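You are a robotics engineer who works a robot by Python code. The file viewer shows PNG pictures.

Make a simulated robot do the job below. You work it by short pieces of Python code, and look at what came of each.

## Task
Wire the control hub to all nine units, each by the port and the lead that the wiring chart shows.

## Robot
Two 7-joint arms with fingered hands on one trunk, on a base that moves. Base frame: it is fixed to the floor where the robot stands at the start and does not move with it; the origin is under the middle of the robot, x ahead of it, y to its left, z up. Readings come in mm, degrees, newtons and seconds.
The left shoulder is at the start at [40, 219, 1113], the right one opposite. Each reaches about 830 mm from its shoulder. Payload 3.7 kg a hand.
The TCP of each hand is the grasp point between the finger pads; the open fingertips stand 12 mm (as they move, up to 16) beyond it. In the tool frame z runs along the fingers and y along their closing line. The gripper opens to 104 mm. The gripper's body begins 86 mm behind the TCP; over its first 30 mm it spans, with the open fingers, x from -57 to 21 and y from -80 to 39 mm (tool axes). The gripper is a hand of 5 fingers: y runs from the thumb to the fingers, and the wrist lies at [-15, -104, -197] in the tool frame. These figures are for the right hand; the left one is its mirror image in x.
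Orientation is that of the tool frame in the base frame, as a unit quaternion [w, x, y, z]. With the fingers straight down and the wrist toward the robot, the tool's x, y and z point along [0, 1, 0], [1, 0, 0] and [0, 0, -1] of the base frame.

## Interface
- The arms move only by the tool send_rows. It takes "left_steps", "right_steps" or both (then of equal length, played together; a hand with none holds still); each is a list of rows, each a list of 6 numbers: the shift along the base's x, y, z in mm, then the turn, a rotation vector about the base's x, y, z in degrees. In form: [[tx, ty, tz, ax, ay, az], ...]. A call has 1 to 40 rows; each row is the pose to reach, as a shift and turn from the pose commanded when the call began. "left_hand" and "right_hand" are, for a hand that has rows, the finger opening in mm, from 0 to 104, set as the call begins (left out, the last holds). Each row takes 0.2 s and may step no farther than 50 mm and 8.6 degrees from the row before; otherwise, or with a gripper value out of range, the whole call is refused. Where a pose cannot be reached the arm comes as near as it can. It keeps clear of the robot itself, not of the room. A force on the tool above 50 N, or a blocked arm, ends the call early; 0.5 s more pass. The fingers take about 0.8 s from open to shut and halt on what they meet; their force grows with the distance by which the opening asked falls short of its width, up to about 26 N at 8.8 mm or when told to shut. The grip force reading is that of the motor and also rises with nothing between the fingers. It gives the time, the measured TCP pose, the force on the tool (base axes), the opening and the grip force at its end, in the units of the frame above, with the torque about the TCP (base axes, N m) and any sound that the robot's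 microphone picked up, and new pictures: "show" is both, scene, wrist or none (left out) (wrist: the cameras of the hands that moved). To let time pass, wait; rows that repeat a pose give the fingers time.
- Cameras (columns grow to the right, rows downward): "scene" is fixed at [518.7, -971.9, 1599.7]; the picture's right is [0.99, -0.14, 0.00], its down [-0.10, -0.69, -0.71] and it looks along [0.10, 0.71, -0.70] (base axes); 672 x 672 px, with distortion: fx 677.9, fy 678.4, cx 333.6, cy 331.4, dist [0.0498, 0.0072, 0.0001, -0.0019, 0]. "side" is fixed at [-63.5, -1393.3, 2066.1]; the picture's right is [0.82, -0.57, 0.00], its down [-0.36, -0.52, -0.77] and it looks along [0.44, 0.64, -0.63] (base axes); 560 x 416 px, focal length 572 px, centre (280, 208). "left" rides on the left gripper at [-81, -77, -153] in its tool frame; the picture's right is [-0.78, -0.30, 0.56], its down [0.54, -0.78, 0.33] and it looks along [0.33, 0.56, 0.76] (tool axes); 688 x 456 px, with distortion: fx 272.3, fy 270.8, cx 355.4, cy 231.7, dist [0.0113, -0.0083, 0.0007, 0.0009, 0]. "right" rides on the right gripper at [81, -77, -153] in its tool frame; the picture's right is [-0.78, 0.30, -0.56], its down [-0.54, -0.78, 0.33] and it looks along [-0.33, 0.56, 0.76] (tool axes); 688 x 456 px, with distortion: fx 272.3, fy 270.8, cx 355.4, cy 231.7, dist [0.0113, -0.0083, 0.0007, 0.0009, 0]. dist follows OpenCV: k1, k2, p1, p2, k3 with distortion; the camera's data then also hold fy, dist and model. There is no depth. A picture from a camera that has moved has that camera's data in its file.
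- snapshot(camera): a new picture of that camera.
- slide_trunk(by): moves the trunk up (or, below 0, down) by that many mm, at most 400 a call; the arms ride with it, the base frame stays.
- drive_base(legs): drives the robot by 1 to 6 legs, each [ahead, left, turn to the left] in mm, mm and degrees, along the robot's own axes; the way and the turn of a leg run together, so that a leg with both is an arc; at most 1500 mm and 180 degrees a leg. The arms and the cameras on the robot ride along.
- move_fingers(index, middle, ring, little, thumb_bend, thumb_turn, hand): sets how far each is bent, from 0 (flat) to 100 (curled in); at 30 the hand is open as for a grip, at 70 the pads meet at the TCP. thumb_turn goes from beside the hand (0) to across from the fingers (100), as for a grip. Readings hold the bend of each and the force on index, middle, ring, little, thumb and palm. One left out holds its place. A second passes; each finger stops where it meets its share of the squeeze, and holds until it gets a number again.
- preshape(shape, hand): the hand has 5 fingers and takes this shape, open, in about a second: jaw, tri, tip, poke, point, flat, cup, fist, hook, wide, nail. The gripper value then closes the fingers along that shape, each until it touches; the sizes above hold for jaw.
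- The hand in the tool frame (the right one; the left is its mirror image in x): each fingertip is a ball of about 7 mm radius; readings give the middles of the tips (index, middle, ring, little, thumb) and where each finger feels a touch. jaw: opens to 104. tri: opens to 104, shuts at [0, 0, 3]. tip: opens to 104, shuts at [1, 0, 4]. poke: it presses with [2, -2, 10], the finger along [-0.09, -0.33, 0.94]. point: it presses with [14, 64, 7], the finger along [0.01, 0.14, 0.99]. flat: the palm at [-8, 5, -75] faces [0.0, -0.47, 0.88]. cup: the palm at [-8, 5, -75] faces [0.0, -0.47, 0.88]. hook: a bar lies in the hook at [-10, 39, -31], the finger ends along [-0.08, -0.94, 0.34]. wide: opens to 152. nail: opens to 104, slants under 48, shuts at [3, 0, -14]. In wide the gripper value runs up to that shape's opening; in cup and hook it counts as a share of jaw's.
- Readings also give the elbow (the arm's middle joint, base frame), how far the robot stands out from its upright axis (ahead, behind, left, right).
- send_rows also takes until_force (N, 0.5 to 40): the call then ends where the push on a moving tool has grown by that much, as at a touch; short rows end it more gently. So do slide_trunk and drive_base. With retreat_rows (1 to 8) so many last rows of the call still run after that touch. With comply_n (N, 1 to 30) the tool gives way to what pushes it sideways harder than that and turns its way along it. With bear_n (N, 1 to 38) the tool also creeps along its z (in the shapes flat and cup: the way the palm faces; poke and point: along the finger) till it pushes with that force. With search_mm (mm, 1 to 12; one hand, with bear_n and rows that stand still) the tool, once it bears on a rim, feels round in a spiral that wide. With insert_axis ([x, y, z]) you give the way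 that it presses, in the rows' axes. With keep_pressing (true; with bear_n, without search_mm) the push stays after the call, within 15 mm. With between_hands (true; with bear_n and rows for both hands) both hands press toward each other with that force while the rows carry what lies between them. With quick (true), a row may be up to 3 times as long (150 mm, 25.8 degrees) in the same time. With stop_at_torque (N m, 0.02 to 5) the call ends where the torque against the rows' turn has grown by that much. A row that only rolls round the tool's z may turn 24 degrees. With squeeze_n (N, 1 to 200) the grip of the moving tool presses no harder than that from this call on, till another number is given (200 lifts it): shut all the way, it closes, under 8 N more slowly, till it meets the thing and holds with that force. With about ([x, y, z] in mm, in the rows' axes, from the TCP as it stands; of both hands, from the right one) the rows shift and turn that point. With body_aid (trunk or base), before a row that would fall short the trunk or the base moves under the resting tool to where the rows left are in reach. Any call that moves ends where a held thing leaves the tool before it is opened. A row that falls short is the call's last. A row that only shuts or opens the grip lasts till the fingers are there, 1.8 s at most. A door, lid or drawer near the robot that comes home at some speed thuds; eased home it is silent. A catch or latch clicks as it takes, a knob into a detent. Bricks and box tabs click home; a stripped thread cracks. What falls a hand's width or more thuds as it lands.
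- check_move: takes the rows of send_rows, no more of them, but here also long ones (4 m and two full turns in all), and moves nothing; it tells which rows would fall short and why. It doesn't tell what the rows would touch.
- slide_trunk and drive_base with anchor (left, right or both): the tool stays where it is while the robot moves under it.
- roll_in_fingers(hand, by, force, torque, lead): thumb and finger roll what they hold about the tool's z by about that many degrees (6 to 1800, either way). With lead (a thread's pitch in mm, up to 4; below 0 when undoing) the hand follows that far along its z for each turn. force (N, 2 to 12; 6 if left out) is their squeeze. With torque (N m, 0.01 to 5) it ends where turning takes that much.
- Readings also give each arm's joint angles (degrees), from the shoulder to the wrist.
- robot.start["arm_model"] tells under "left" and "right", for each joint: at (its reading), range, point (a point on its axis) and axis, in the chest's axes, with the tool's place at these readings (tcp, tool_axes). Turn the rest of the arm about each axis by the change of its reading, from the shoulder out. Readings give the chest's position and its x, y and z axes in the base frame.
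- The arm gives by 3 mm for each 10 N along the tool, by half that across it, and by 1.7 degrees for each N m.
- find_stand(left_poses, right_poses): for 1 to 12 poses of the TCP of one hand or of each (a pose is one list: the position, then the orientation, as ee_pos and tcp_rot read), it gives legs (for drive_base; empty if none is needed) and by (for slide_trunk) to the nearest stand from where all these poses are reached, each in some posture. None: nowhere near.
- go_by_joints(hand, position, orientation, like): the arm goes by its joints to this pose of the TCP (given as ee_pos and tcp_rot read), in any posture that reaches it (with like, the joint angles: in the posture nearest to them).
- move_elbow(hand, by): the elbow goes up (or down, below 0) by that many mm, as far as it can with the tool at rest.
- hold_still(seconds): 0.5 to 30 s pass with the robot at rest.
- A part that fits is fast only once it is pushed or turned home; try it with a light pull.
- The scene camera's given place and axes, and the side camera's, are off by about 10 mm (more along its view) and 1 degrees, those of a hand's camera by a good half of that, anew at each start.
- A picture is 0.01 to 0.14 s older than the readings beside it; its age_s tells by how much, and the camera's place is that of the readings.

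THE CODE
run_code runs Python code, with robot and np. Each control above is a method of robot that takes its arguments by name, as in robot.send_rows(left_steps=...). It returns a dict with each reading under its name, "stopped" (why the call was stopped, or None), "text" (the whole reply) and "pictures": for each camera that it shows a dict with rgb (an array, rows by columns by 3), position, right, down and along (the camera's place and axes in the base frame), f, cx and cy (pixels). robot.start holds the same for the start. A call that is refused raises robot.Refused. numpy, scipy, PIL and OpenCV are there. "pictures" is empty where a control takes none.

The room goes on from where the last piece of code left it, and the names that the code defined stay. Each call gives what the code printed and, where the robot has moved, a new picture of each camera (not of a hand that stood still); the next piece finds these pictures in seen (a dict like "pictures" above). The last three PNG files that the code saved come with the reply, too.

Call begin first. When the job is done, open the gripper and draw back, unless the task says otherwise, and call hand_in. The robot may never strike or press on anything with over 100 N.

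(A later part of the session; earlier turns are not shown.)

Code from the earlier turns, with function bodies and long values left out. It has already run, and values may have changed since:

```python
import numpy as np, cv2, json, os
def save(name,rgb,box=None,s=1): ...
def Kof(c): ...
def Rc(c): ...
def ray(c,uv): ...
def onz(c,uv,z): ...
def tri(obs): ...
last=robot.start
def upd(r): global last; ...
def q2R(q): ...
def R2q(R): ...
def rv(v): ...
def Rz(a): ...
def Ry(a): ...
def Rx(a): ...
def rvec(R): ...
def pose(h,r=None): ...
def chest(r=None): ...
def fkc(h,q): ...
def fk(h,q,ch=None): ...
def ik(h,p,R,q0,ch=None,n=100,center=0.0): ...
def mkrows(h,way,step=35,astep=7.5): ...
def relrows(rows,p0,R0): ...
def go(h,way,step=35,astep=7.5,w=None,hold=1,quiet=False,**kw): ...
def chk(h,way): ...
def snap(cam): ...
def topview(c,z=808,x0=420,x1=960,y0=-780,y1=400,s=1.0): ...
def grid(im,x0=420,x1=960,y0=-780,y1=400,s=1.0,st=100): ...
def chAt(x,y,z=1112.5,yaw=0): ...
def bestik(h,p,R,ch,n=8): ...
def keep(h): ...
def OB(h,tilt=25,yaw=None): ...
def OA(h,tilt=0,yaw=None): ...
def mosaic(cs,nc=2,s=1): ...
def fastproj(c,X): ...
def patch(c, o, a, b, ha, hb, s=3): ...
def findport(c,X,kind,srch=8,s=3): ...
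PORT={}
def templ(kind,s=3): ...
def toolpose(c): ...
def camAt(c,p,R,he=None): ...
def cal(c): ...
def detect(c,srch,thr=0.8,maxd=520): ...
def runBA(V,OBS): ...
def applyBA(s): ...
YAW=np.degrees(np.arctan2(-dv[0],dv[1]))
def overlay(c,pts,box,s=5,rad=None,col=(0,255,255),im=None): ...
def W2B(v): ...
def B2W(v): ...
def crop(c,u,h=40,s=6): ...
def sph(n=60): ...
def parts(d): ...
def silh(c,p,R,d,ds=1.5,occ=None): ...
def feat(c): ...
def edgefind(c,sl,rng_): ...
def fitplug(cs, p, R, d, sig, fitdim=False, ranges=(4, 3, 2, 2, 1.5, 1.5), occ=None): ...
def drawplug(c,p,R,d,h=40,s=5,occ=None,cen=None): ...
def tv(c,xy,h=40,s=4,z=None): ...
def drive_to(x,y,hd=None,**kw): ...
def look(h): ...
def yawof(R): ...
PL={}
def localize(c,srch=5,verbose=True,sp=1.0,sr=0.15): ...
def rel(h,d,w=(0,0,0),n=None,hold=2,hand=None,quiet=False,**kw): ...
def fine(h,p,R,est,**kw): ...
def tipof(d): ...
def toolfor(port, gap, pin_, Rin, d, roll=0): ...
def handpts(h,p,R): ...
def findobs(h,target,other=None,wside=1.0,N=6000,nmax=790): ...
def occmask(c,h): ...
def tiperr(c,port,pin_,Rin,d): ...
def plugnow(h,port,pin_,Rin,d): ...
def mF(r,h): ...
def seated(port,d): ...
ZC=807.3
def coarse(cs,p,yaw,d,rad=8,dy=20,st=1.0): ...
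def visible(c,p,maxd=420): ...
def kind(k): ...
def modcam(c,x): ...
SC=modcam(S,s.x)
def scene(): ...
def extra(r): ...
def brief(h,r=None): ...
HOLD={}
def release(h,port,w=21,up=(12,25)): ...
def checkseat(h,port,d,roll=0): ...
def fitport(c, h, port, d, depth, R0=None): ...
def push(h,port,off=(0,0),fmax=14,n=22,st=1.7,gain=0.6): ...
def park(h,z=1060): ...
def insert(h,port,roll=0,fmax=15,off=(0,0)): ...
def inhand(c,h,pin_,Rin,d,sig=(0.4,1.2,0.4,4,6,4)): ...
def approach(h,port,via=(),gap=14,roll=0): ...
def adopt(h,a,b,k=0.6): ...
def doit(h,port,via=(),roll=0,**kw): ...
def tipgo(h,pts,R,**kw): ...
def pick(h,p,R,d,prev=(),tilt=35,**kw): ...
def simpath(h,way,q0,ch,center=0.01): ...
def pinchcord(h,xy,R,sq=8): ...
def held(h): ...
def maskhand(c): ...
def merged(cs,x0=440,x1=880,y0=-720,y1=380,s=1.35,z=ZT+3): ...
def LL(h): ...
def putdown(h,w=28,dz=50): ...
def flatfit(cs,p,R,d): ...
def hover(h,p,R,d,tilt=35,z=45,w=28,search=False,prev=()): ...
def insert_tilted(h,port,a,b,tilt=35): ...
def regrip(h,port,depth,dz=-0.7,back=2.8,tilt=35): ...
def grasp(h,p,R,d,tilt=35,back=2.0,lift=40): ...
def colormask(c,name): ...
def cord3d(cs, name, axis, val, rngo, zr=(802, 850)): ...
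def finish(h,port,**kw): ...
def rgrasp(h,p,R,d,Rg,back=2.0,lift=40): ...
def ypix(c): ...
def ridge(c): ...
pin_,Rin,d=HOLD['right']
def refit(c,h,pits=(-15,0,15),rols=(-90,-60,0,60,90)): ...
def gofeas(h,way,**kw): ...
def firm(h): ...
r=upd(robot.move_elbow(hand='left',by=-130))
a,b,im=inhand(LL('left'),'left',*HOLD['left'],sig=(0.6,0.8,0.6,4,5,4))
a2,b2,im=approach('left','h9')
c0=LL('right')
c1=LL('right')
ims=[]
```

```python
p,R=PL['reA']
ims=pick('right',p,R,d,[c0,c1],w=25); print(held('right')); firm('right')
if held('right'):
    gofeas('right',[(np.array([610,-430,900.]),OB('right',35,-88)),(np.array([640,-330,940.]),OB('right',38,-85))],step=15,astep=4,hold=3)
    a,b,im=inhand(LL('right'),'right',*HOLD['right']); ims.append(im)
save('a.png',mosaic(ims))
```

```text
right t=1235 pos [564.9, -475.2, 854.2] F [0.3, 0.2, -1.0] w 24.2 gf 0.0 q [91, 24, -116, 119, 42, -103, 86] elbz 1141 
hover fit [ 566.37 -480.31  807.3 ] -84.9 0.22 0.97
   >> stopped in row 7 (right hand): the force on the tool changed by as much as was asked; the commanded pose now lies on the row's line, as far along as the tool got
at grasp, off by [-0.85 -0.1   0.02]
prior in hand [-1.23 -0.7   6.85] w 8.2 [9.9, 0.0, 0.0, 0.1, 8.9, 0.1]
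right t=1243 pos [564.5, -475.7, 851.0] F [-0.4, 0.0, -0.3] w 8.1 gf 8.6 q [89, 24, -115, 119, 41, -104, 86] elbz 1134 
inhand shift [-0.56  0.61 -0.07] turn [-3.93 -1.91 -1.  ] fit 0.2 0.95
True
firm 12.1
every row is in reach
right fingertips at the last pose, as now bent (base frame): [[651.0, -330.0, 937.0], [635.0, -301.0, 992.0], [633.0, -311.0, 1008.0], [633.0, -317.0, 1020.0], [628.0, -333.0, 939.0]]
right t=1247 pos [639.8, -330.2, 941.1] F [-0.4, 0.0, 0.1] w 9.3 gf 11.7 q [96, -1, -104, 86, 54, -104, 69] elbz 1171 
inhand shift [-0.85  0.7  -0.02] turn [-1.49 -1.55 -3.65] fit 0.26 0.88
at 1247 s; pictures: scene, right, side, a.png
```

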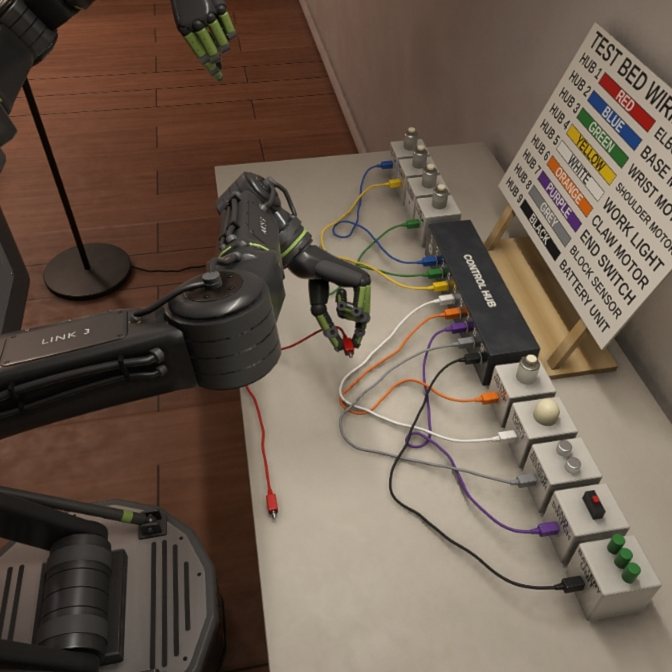

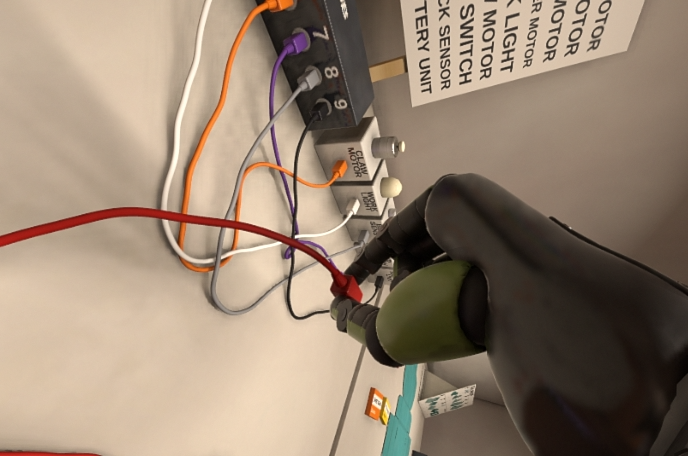

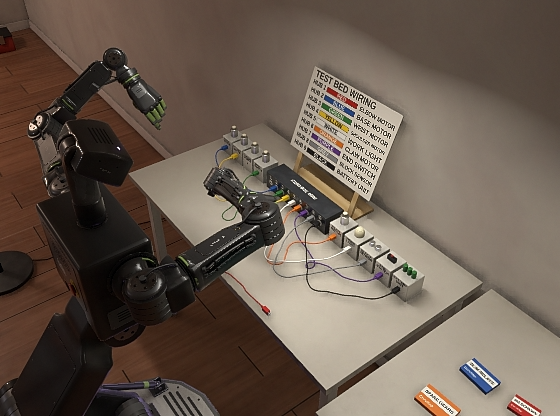

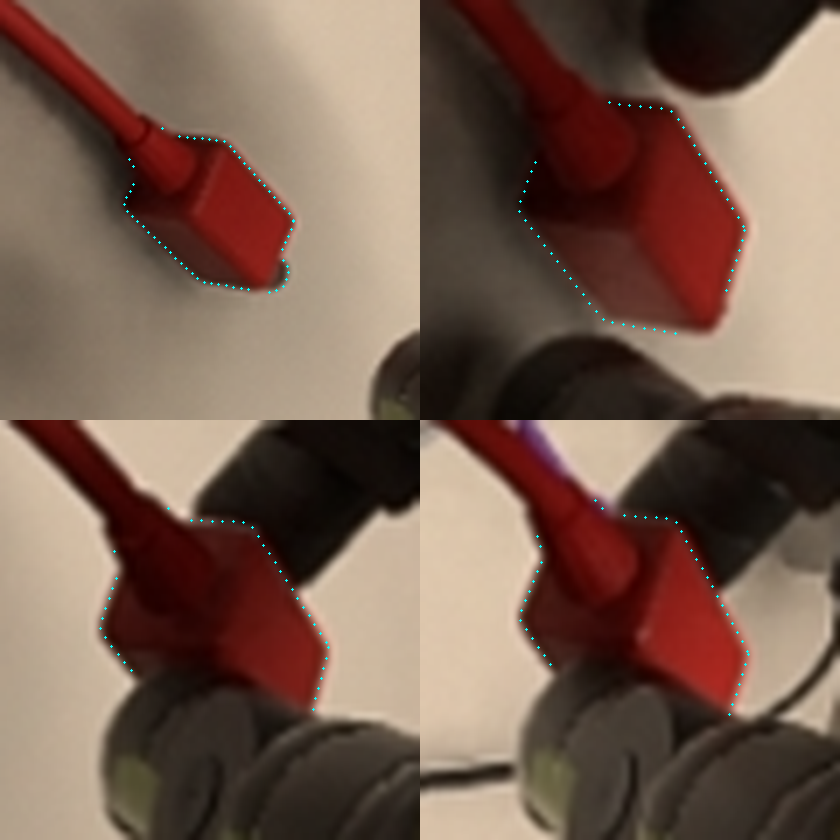

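```python
gofeas('right',[(np.array([690,-260,940.]),OB('right',38,-50))],step=15,astep=4,hold=1)
drive_to(130,-130,None); brief('right')
gofeas('right',[(np.array([690,0,930.]),OB('right',38,10))],step=15,astep=4,hold=3)
a,b,im=inhand(LL('right'),'right',*HOLD['right']); save('a.png',im); print(held('right'))
```

```text
every row is in reach
right fingertips at the last pose, as now bent (base frame): [[699.0, -255.0, 936.0], [669.0, -238.0, 991.0], [673.0, -247.0, 1006.0], [676.0, -252.0, 1019.0], [681.0, -269.0, 937.0]]
right t=1250 pos [689.7, -259.8, 940.4] F [1.3, -0.4, -0.2] w 8.1 gf 12.1 q [97, 0, -105, 85, 46, -77, 45] elbz 1180 
base [134.4, -132.5, 2.6] None chest [130.4, -129.9, 1143.1]
right t=1252 pos [691.0, -54.1, 941.5] F [0.1, -1.2, 0.3] w 8.0 gf 12.2 q [97, 0, -105, 85, 46, -76, 45] elbz 1176 
every row is in reach
right fingertips at the last pose, as now bent (base frame): [[689.0, 9.0, 925.0], [660.0, -9.0, 981.0], [670.0, -10.0, 996.0], [676.0, -10.0, 1008.0], [693.0, -13.0, 927.0]]
right t=1256 pos [690.6, -2.1, 928.8] F [-0.6, -0.7, 0.3] w 6.7 gf 11.6 q [101, 11, -114, 84, 80, -20, -24] elbz 1193 
inhand shift [-0.97  1.01 -0.36] turn [-1.83 -2.93 -4.68] fit 0.16 0.98
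True
at 1256 s; pictures: scene, right, left, side, a.png
```

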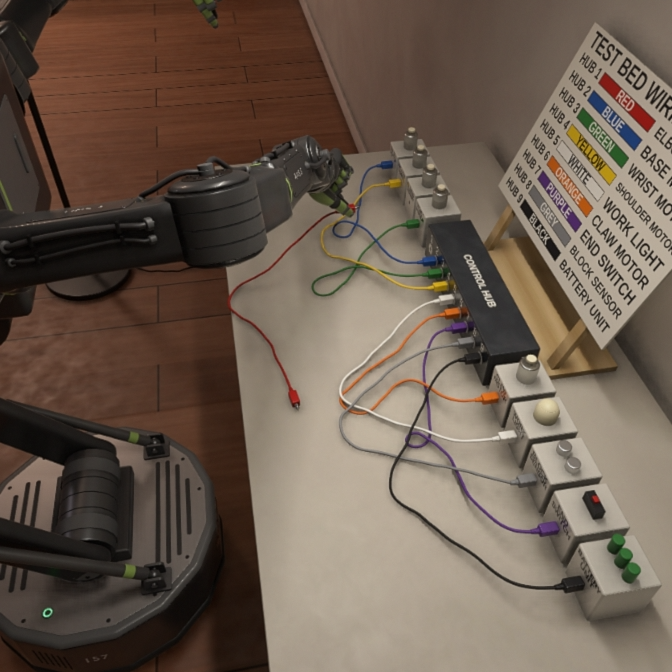

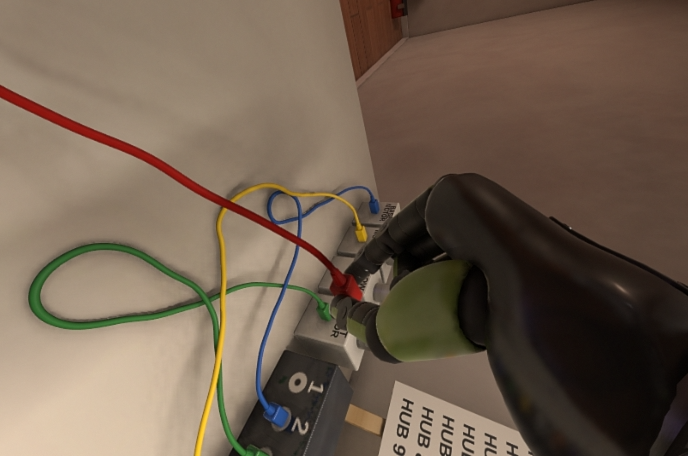

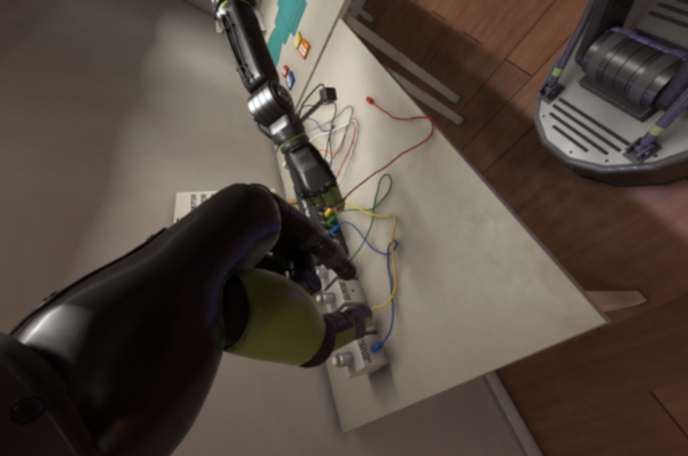

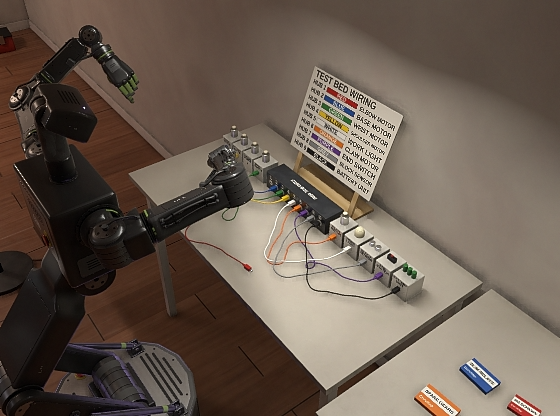

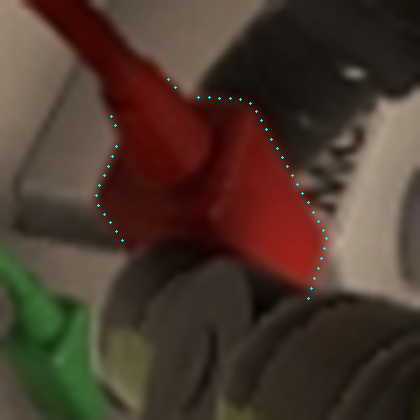

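```python
drive_to(175,-5,None); brief('right')
drive_to(255,60,None,anchor='right'); brief('right')
if last['right_elbow'][2]>1150:
    r=upd(robot.move_elbow(hand='right',by=1110-last['right_elbow'][2])); extra(r); brief('right')
a,b,im=inhand(LL('right'),'right',*HOLD['right']); ims=[im]; print(held('right'))
if np.abs(rvec(HOLD['right'][1].T@b)[1:]).max()<9:
    adopt('right',a,b)
    a,b,im=approach('right','elbow'); ims.append(im)
save('a.png',mosaic(ims))
```

```text
base [168.4, -6.7, 2.5] None chest [170.8, -2.5, 1141.4]
right t=1258 pos [729.7, 127.8, 927.3] F [0.0, 0.4, -0.1] w 7.1 gf 11.1 q [101, 11, -114, 84, 80, -20, -24] elbz 1194 
base [255.9, 56.9, 2.3] None chest [259.6, 60.7, 1142.7]
right t=1261 pos [731.4, 125.8, 928.7] F [0.2, -0.6, 1.0] w 7.1 gf 11.8 q [98, 27, -109, 112, 52, -31, -1] elbz 1180 
right t=1262 pos [731.2, 125.6, 929.1] F [-0.4, 0.3, -0.2] w 7.1 gf 12.1 q [82, 30, -90, 112, 54, -43, -16] elbz 1104 
inhand shift [-0.16  1.23 -0.02] turn [-4.52 -3.6  -0.5 ] fit 0.16 0.95
True
right t=1264 pos [799.4, 125.8, 841.2] F [0.1, 0.3, -0.6] w 7.1 gf 11.8 q [75, 23, -93, 91, 57, -36, -21] elbz 1067 
inhand shift [-0.08  0.03  0.  ] turn [-4.26 -1.   -0.28] fit 0.16 0.97
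at 1264 s; pictures: scene, right, left, side, a.png
```

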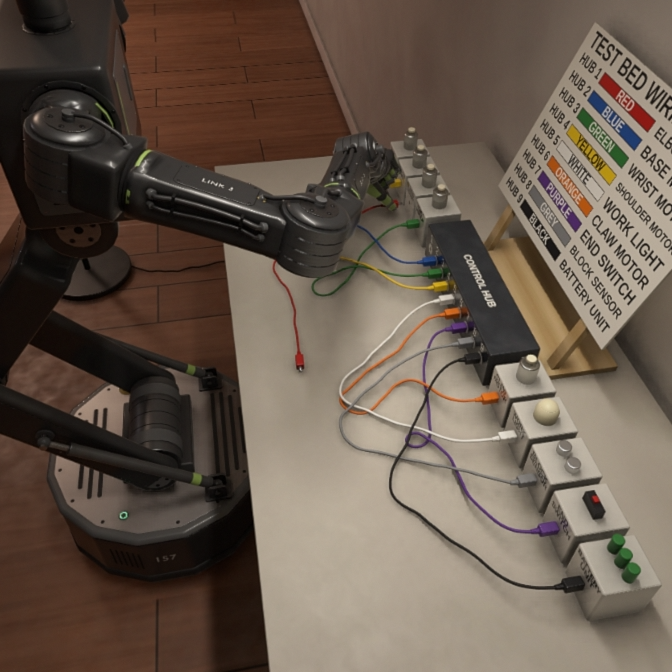

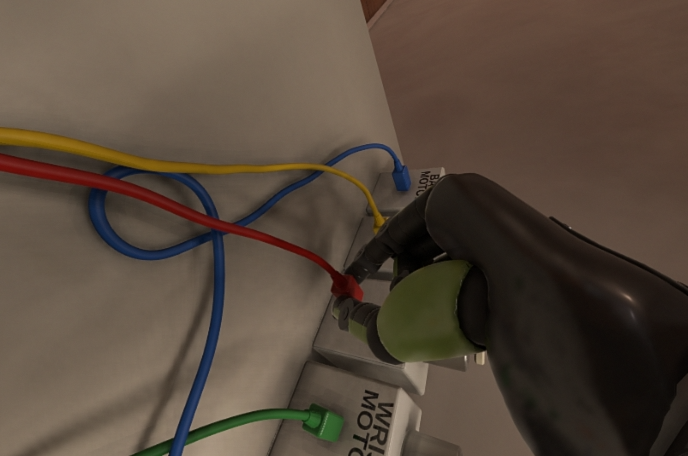

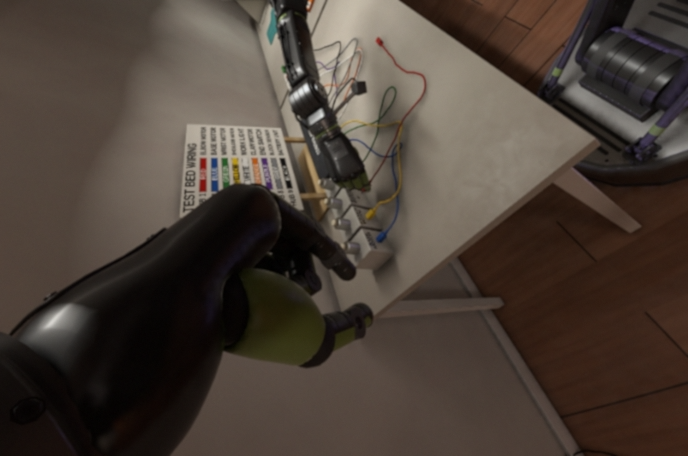

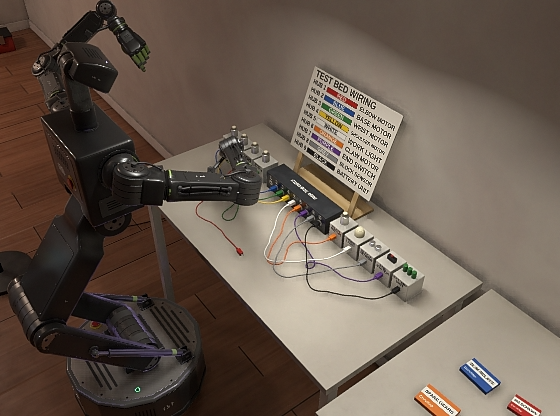

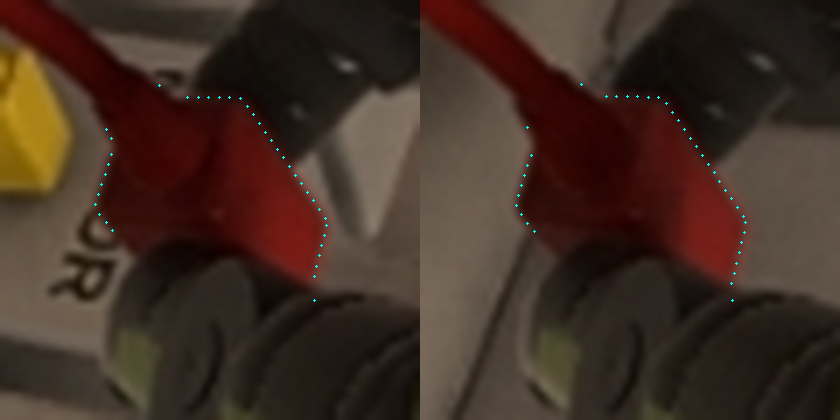

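```python
ims=finish('right','elbow')
save('a.png',mosaic(ims))
```

```text
inhand shift [-0.07  0.05 -0.  ] turn [-4.86 -1.11 -0.17] fit 0.12 0.97
   >> heard: snap
[[ -0.6   1.2   3.    3.4   4.7   6.7   6.9   6.5   7.3   8.3   9.3  12.1  12.7]
 [  1.9  -0.9  -0.3  -0.6   0.3   2.    2.1   1.2   0.8   1.2   0.5  -0.2  -0.6]
 [ -0.2  -0.7  -0.    1.4   0.3   0.    0.5   0.   -0.    0.7  -0.2  -0.9   0.1]
 [ -0.1  -0.1  -1.2  -2.1  -3.3  -5.6  -6.9  -7.9  -9.1 -10.  -10.9  -8.8 -11.2]
 [ -0.    0.2  -0.7  -0.4  -2.   -0.2   0.5   1.    1.8   1.7   2.7   2.3   1.8]
 [  0.1  -0.1   0.2  -0.2   0.4   0.2  -0.3  -0.2   0.3   0.6   1.2   1.2   0.1]]
snap
opened [-0.39  0.65 -0.36] [0.0, 0.1, 0.1, 0.0, 0.1, 0.1]
right t=1284 pos [788.2, 122.7, 890.2] F [-0.6, -0.1, 0.6] w 20.4 gf 0.0 q [81, 25, -92, 97, 61, -40, -19] elbz 1096 
seat elbow [-0.49 -0.59 -0.06] [-8.97  1.11  1.62] 0.2 0.92
at 1284 s; pictures: scene, right, side, a.png
```

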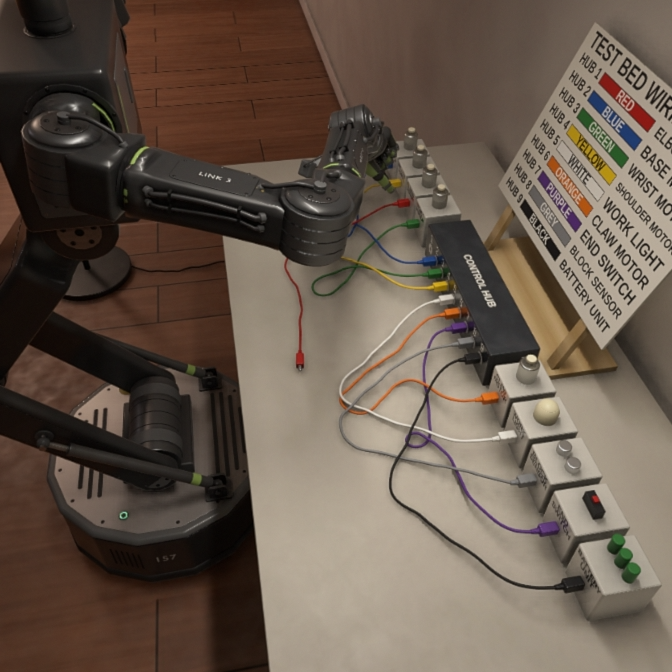

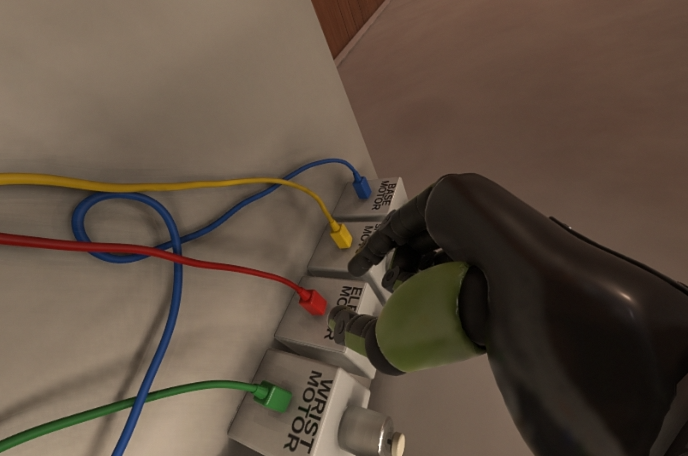

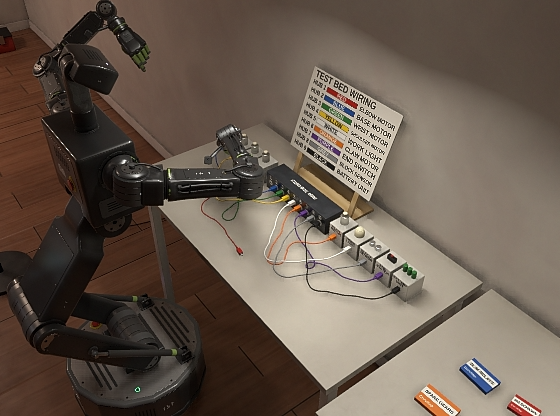

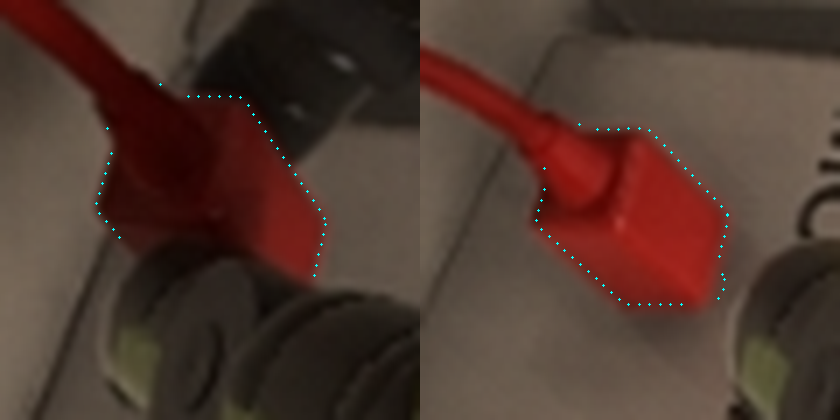

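```python
go('right',[(np.array([730,60,980.]),OB('right',28,-15))],hold=0)
drive_to(140,-90,None)
sc=scene(); p=np.array(onz(SC,[299.5,360],ZC)).ravel(); print(p)
gofeas('right',[(np.array([600,-300,970.]),OB('right',22,-40))],hold=3,w=28); c0=LL('right')
gofeas('right',[(p+[0,0,105],OB('right',32,-85))],hold=3); c1=LL('right')
p,R=coarse([c0,c1],p,-92,d,rad=8,dy=16); p,R,m,fr=flatfit([c0,c1],p,R,d); print(p,yawof(R),m,fr)
ims=[drawplug(c1,p,R,d,42,5)]
if fr>0.7:
    ims+=pick('right',p,R,d,[c0,c1],w=25); print(held('right')); firm('right')
save('a.png',mosaic(ims))
```

```text
right t=1285 pos [728.3, 61.0, 982.1] F [0.9, -0.1, 1.0] w 20.4 gf 0.0 q [90, 35, -85, 119, 58, -62, 9] elbz 1142 
base [139.6, -88.0, 2.5] None chest [144.6, -88.3, 1143.1]
[ 581.29 -233.88  807.3 ]
every row is in reach
right fingertips at the last pose, as now bent (base frame): [[613.0, -287.0, 966.0], [590.0, -297.0, 1017.0], [597.0, -307.0, 1031.0], [603.0, -313.0, 1041.0], [589.0, -315.0, 967.0]]
right t=1289 pos [600.8, -300.7, 970.2] F [-0.6, -0.7, 0.0] w 25.9 gf 0.0 q [88, 70, -83, 130, 64, -62, 11] elbz 1138 
every row is in reach
right fingertips at the last pose, as now bent (base frame): [[602.0, -234.0, 909.0], [576.0, -216.0, 957.0], [573.0, -226.0, 973.0], [572.0, -232.0, 984.0], [559.0, -237.0, 910.0]]
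right t=1292 pos [582.4, -233.7, 913.3] F [0.7, -0.2, 0.8] w 25.9 gf 0.0 q [83, 32, -94, 125, 40, -113, 72] elbz 1110 
[ 582.94 -233.03  807.3 ] -96.50470198348567 0.36330928079552177 0.725925925925926
right t=1293 pos [582.5, -226.1, 855.0] F [-0.3, 0.1, 0.1] w 24.3 gf 0.0 q [84, 23, -107, 113, 45, -112, 88] elbz 1107 
hover fit [ 582.68 -233.23  807.3 ] -96.9 0.43 0.67
   >> stopped in row 7 (right hand): the force on the tool changed by as much as was asked; the commanded pose now lies on the row's line, as far along as the tool got
at grasp, off by [ 1.26 -0.63 -0.61]
prior in hand [ 0.1  -0.7   5.06] w 7.3 [11.6, 0.1, 0.0, 0.0, 9.8, 0.1]
right t=1300 pos [582.5, -231.9, 852.0] F [-0.4, 0.3, 0.0] w 6.8 gf 9.2 q [92, 20, -116, 113, 51, -105, 94] elbz 1146 
inhand shift [-0.81 -0.33 -0.71] turn [-4.24 -2.66 -1.8 ] fit 0.28 0.93
True
firm 11.3
at 1302 s; pictures: scene, right, left, side, a.png
```

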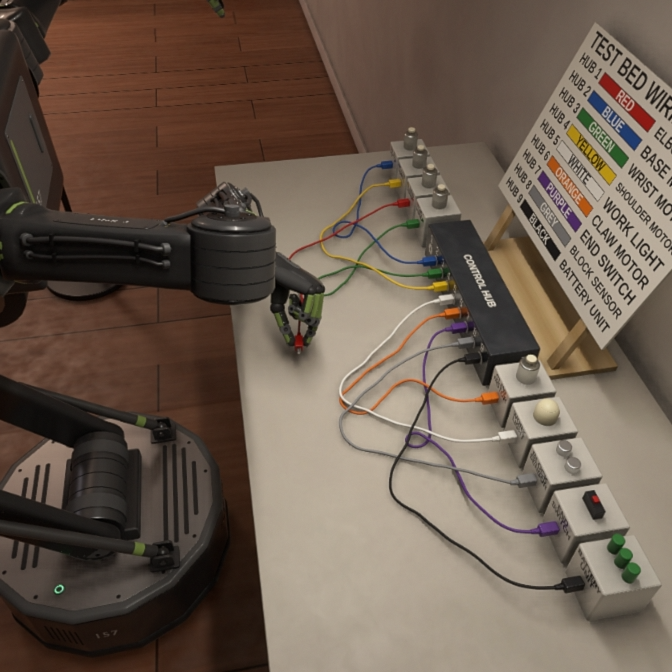

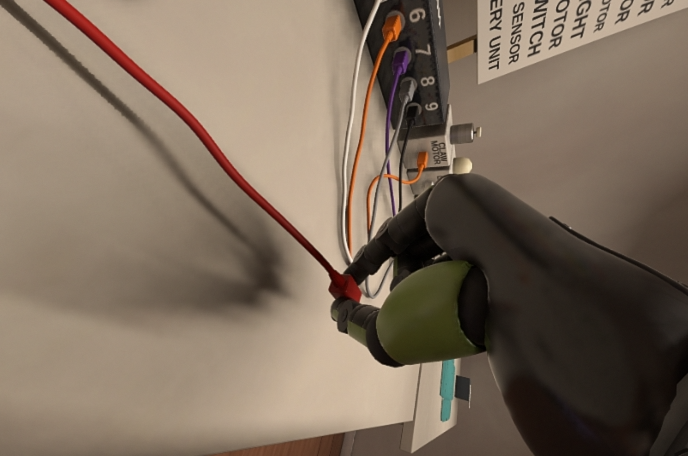

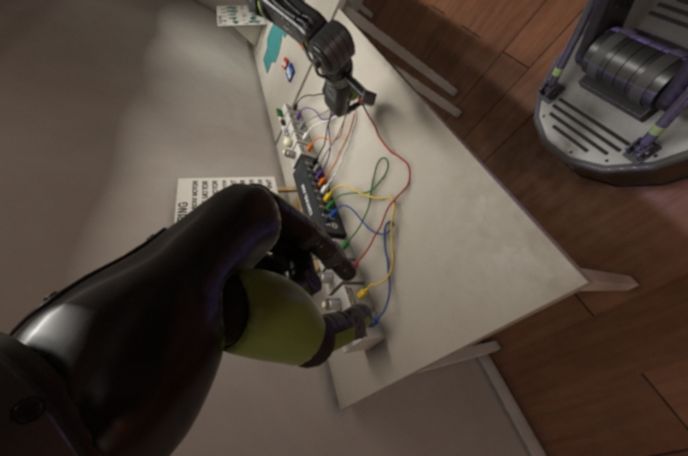

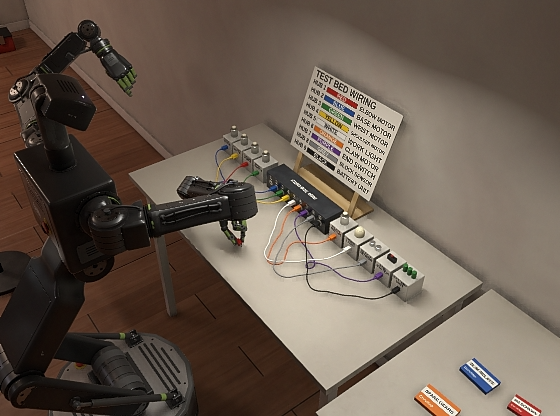

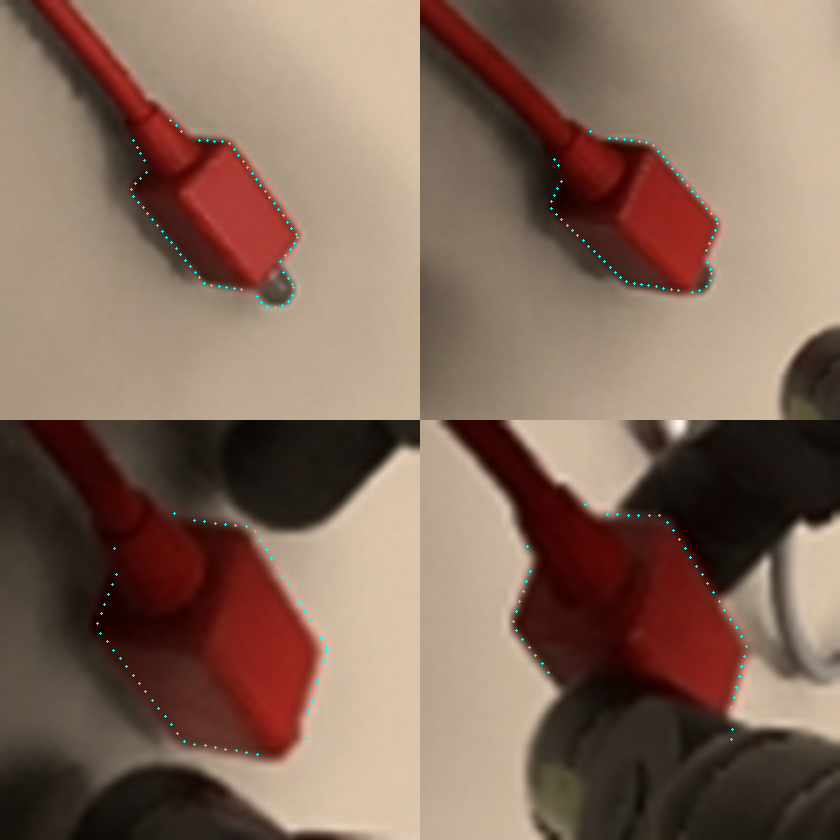

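```python
gofeas('right',[(np.array([630,-195,900.]),OB('right',35,-55)),(np.array([655,-160,910.]),OB('right',35,-25))],step=15,astep=4,hold=1)
drive_to(225,50,None); brief('right')
drive_to(262,70,None,anchor='right'); brief('right')
if last['right_elbow'][2]>1140:
    r=upd(robot.move_elbow(hand='right',by=1100-last['right_elbow'][2])); extra(r); brief('right')
gofeas('right',[(np.array([755,-22,900.]),OB('right',32,0))],step=15,astep=4,hold=3)
a,b,im=inhand(LL('right'),'right',*HOLD['right']); ims=[im]; print(held('right'))
if np.abs(rvec(HOLD['right'][1].T@b)[1:]).max()<9:
    adopt('right',a,b)
    a,b,im=approach('right','h1',gap=10); ims.append(im)
save('a.png',mosaic(ims))
```

```text
every row is in reach
right fingertips at the last pose, as now bent (base frame): [[660.0, -151.0, 906.0], [630.0, -150.0, 962.0], [638.0, -156.0, 977.0], [643.0, -160.0, 989.0], [651.0, -172.0, 907.0]]
right t=1306 pos [653.6, -156.8, 909.4] F [-0.8, -0.4, -0.8] w 8.2 gf 12.4 q [107, 35, -124, 119, 33, -46, 41] elbz 1215 
base [227.6, 49.9, 2.7] None chest [232.1, 50.8, 1146.3]
right t=1308 pos [739.3, -17.6, 909.7] F [-0.2, 0.5, -0.2] w 7.6 gf 12.3 q [107, 35, -124, 119, 33, -46, 41] elbz 1218 
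base [264.6, 73.7, 2.6] None chest [266.2, 72.5, 1147.3]
right t=1310 pos [740.9, -19.1, 910.3] F [-0.4, -0.2, 0.2] w 7.7 gf 11.7 q [107, 41, -125, 127, 29, -50, 42] elbz 1213 
right t=1311 pos [740.7, -19.6, 910.5] F [0.4, 0.1, -0.7] w 7.8 gf 11.8 q [80, 48, -93, 127, 34, -62, 19] elbz 1104 
every row is in reach
right fingertips at the last pose, as now bent (base frame): [[756.0, -11.0, 896.0], [732.0, -23.0, 953.0], [742.0, -25.0, 968.0], [749.0, -27.0, 979.0], [756.0, -33.0, 898.0]]
right t=1313 pos [754.4, -21.5, 898.8] F [0.6, -0.5, -0.9] w 7.8 gf 11.7 q [87, 54, -100, 116, 67, -33, -25] elbz 1132 
inhand shift [-0.73  0.19 -0.46] turn [-5.58 -3.61 -3.59] fit 0.08 1.0
True
right t=1315 pos [812.7, -20.8, 843.4] F [0.3, -0.1, -0.5] w 7.8 gf 11.6 q [83, 46, -104, 98, 86, -24, -53] elbz 1112 
inhand shift [-0.24  0.03  0.07] turn [-3.78 -2.03 -0.62] fit 0.14 0.89
at 1315 s; pictures: scene, right, left, side, a.png
```

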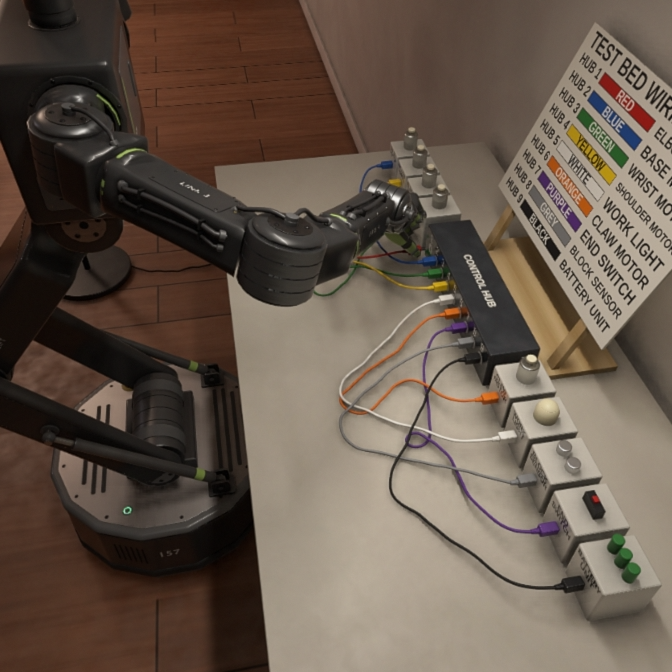

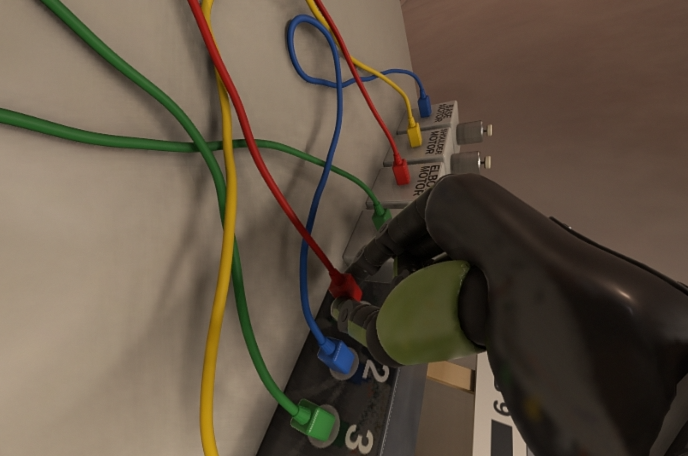

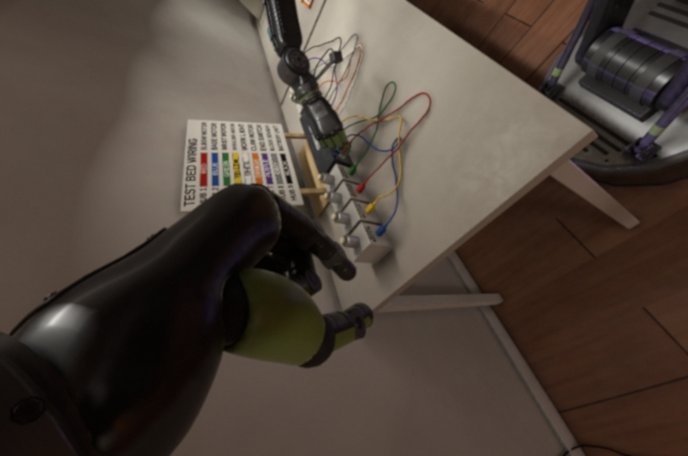

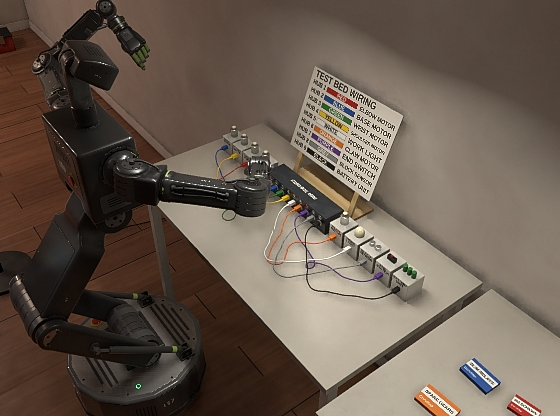

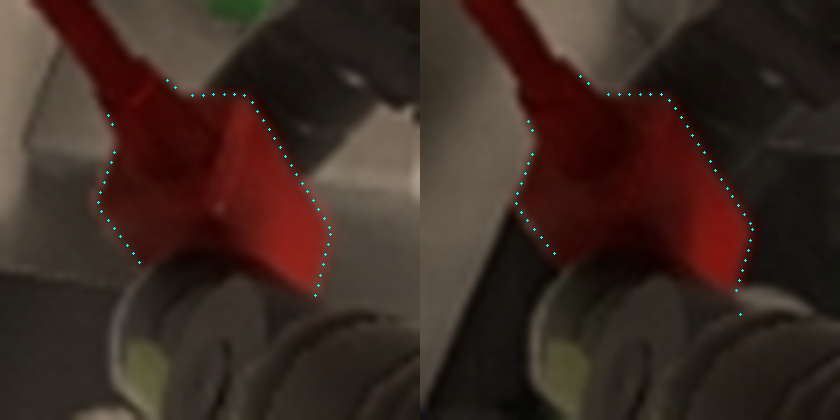

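```python
ims=finish('right','h1',w=17)
save('a.png',mosaic(ims))
```

```text
inhand shift [-0.19  0.06  0.05] turn [-3.77 -2.21 -0.82] fit 0.15 0.87
   >> heard: snap
[[ -2.7  -1.1  -0.2   2.1   3.7   3.8   6.5   6.7   7.    7.5   9.9  11.2  11.6]
 [  1.4   0.3   0.3  -0.5   0.5   0.2   1.4   0.4   0.6   0.3  -0.1  -0.2  -0.3]
 [  0.3   0.5  -0.4  -0.2  -0.5  -0.1  -0.1   0.1   0.4   0.2  -1.   -0.1   0.1]
 [ -0.1  -0.2  -0.2  -1.8  -3.1  -4.6  -6.2  -7.5  -8.8 -10.1  -8.   -9.7 -11.5]
 [ -0.    0.1  -0.6  -0.7  -0.7  -0.7  -1.3   0.2   1.    1.3   1.4   1.6   2.4]
 [ -0.2  -0.    0.3   0.9   1.    0.8   1.3   0.9   1.7   1.6   1.5   0.   -0.9]]
snap
opened [-0.93  0.56  0.3 ] [0.1, 0.0, 0.0, 0.0, 0.7, 0.1]
right t=1334 pos [796.8, -23.7, 890.8] F [0.0, -0.6, 0.1] w 16.4 gf 0.0 q [88, 50, -102, 104, 89, -30, -51] elbz 1135 
seat h1 [-0.3  -0.52 -0.  ] [-6.85  0.39  0.82] 0.36 0.87
at 1334 s; pictures: scene, right, side, a.png
```

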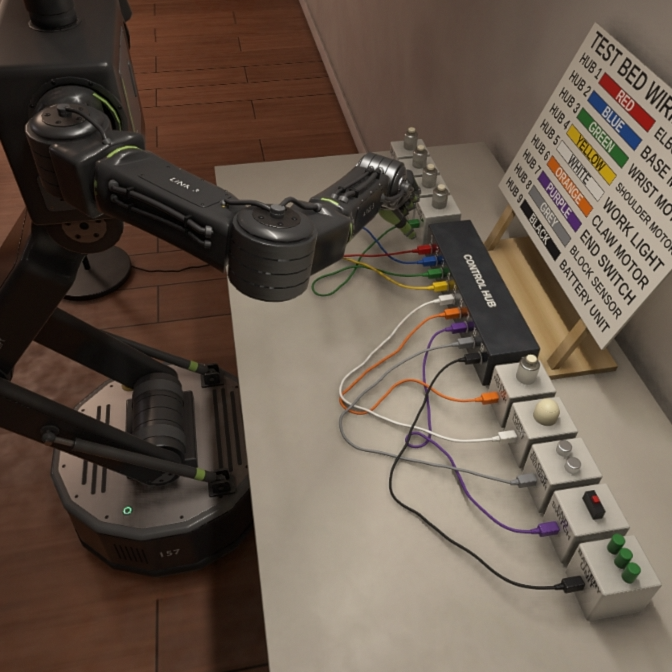

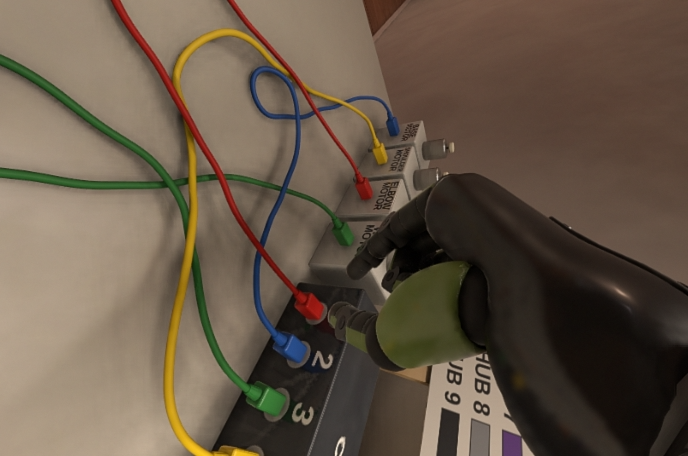

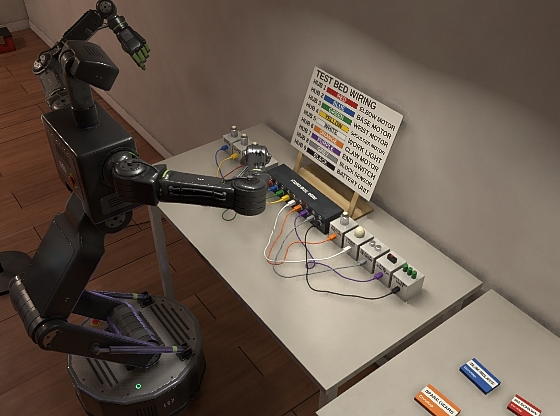

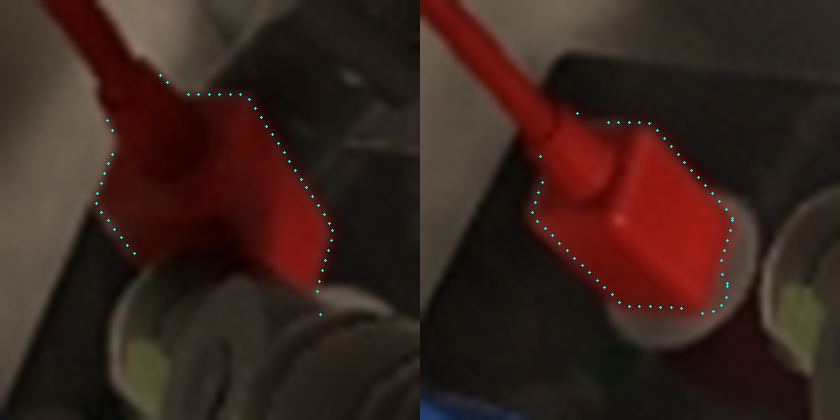

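```python
go('right',[(np.array([740,-20,950.]),OB('right',15,25))],hold=0)
FV={}
def topshot(y,name):
    x=PORT['h1'][0]-(y-PORT['h1'][1])*np.tan(np.radians(YAW))-8
    Rg=OB('right',0,72); cam=Rg@np.array([81,-77,-153.]); T=np.array([x,y,1040.])-cam
    gofeas('right',[(T,Rg)],hold=4); FV[name]=LL('right'); print(FV[name]['position'],FV[name]['along'])
topshot(-70,'hubL'); topshot(70,'u1'); topshot(210,'u2')
def strip(c,y0,y1,s=5):
    x=PORT['h1'][0]-((y0+y1)/2-PORT['h1'][1])*np.tan(np.radians(YAW))
    return topview(c,842,x-55,x+20,y0,y1,s)
save('a.png',np.vstack([strip(FV['u2'],120,300),strip(FV['u1'],-10,170),strip(FV['hubL'],-180,0)]))
```

```text
right t=1335 pos [739.5, -21.8, 948.3] F [0.0, 0.2, 0.4] w 16.4 gf 0.0 q [92, 46, -93, 97, 121, -60, -76] elbz 1157 
every row is in reach
right fingertips at the last pose, as now bent (base frame): [[776.0, 37.0, 886.0], [797.0, 39.0, 937.0], [805.0, 54.0, 945.0], [809.0, 64.0, 952.0], [806.0, 27.0, 887.0]]
right t=1338 pos [791.5, 32.1, 890.3] F [-0.9, -1.7, 0.0] w 16.4 gf 0.0 q [86, -1, -97, 25, 122, -109, -131] elbz 1120 
[ 834.4   -59.56 1031.94] [-0.44  0.49 -0.75]
right hand would fall short: row 1, 2, 3 (row 1: joint 4, 6 at its end (1 is at the shoulder); short by 12.0 mm and 0.0 degrees; no clear posture reaches the last pose from here; it does with the base 100.0 mm ahead and 0.0 to the left; it does with the tool turned by [14.0, -27.0, 0.0] degrees about the base axes; with body_aid the robot looks for a place from which the rows are in reach)
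right fingertips at the last pose, as now bent (base frame): [[770.0, 176.0, 882.0], [791.0, 177.0, 933.0], [799.0, 193.0, 942.0], [803.0, 203.0, 949.0], [800.0, 166.0, 883.0]]
Traceback (most recent call last):
  File "code156", line 7, in <module>
    topshot(-70,'hubL'); topshot(70,'u1'); topshot(210,'u2')
                         ~~~~~~~^^^^^^^^^
  File "code156", line 6, in topshot
    gofeas('right',[(T,Rg)],hold=4); FV[name]=LL('right'); print(FV[name]['position'],FV[name]['along'])
    ~~~~~~^^^^^^^^^^^^^^^^^^^^^^^^^
  File "code137", line 4, in gofeas
    raise RuntimeError('not in reach')
RuntimeError: not in reach
at 1338 s; pictures: scene, right, side
```

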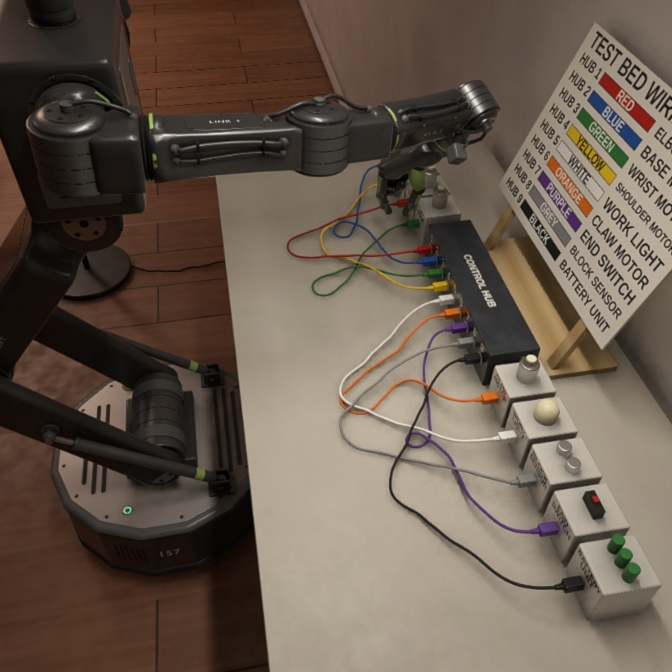

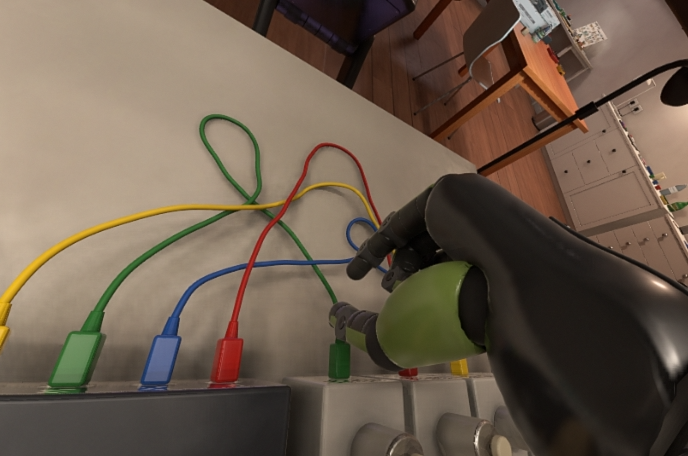

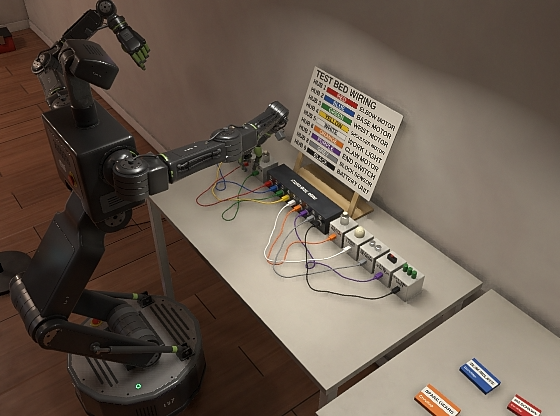

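```python
def topshot(h,y,name,yaw=62,zc=1060):
    x=PORT['h1'][0]-(y-PORT['h1'][1])*np.tan(np.radians(YAW))-20
    sg=1 if h=='right' else -1
    Rg=OB(h,0,sg*yaw); cam=Rg@np.array([sg*81,-77,-153.]); T=np.array([x,y,zc])-cam
    gofeas(h,[(T,Rg)],hold=4); FV[name]=LL(h); print(FV[name]['position'])
topshot('right',-170,'hubM'); topshot('right',-290,'hubR')
gofeas('left',[(np.array([700,330,1050.]),OB('left',10,-20))],hold=0)
topshot('left',310,'u2')
save('a.png',FV['hubM']['rgb'],(0,230,480,456),2.2); save('b.png',FV['hubR']['rgb'],(0,230,480,456),2.2); save('c.png',FV['u2']['rgb'],(208,230,688,456),2.2)
```

```text
every row is in reach
right fingertips at the last pose, as now bent (base frame): [[786.0, -55.0, 902.0], [806.0, -57.0, 953.0], [817.0, -43.0, 962.0], [823.0, -34.0, 969.0], [813.0, -70.0, 903.0]]
right t=1340 pos [798.9, -62.8, 906.6] F [0.1, 0.0, 0.0] w 16.4 gf 0.1 q [87, 18, -95, 41, 123, -106, -124] elbz 1136 
[ 823.82 -160.91 1048.88]
every row is in reach
right fingertips at the last pose, as now bent (base frame): [[791.0, -174.0, 903.0], [812.0, -177.0, 954.0], [822.0, -163.0, 962.0], [828.0, -154.0, 969.0], [819.0, -189.0, 904.0]]
right t=1341 pos [802.9, -183.9, 906.4] F [0.2, 0.0, -0.1] w 16.4 gf 0.1 q [87, 27, -96, 36, 119, -112, -137] elbz 1136 
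[ 827.69 -282.21 1048.66]
every row is in reach
left fingertips at the last pose, as now bent (base frame): [[695.0, 314.0, 1046.0], [702.0, 333.0, 1099.0], [716.0, 331.0, 1109.0], [727.0, 329.0, 1118.0], [706.0, 345.0, 1047.0]]
left t=1343 pos [699.0, 330.3, 1048.0] F [-0.7, 0.0, -0.2] w 15.9 gf 0.0 q [89, 59, -73, 92, 125, -89, -78] elbz 1161 
every row is in reach
left fingertips at the last pose, as now bent (base frame): [[770.0, 194.0, 905.0], [792.0, 196.0, 957.0], [802.0, 183.0, 964.0], [808.0, 173.0, 971.0], [798.0, 209.0, 906.0]]
left t=1346 pos [784.1, 203.4, 910.0] F [0.0, 0.4, -0.2] w 15.9 gf 0.1 q [83, 12, -83, 40, 112, -108, -122] elbz 1122 
[ 803.75  309.58 1057.86]
at 1346 s; pictures: scene, right, left, side, a.png, b.png, c.png
```

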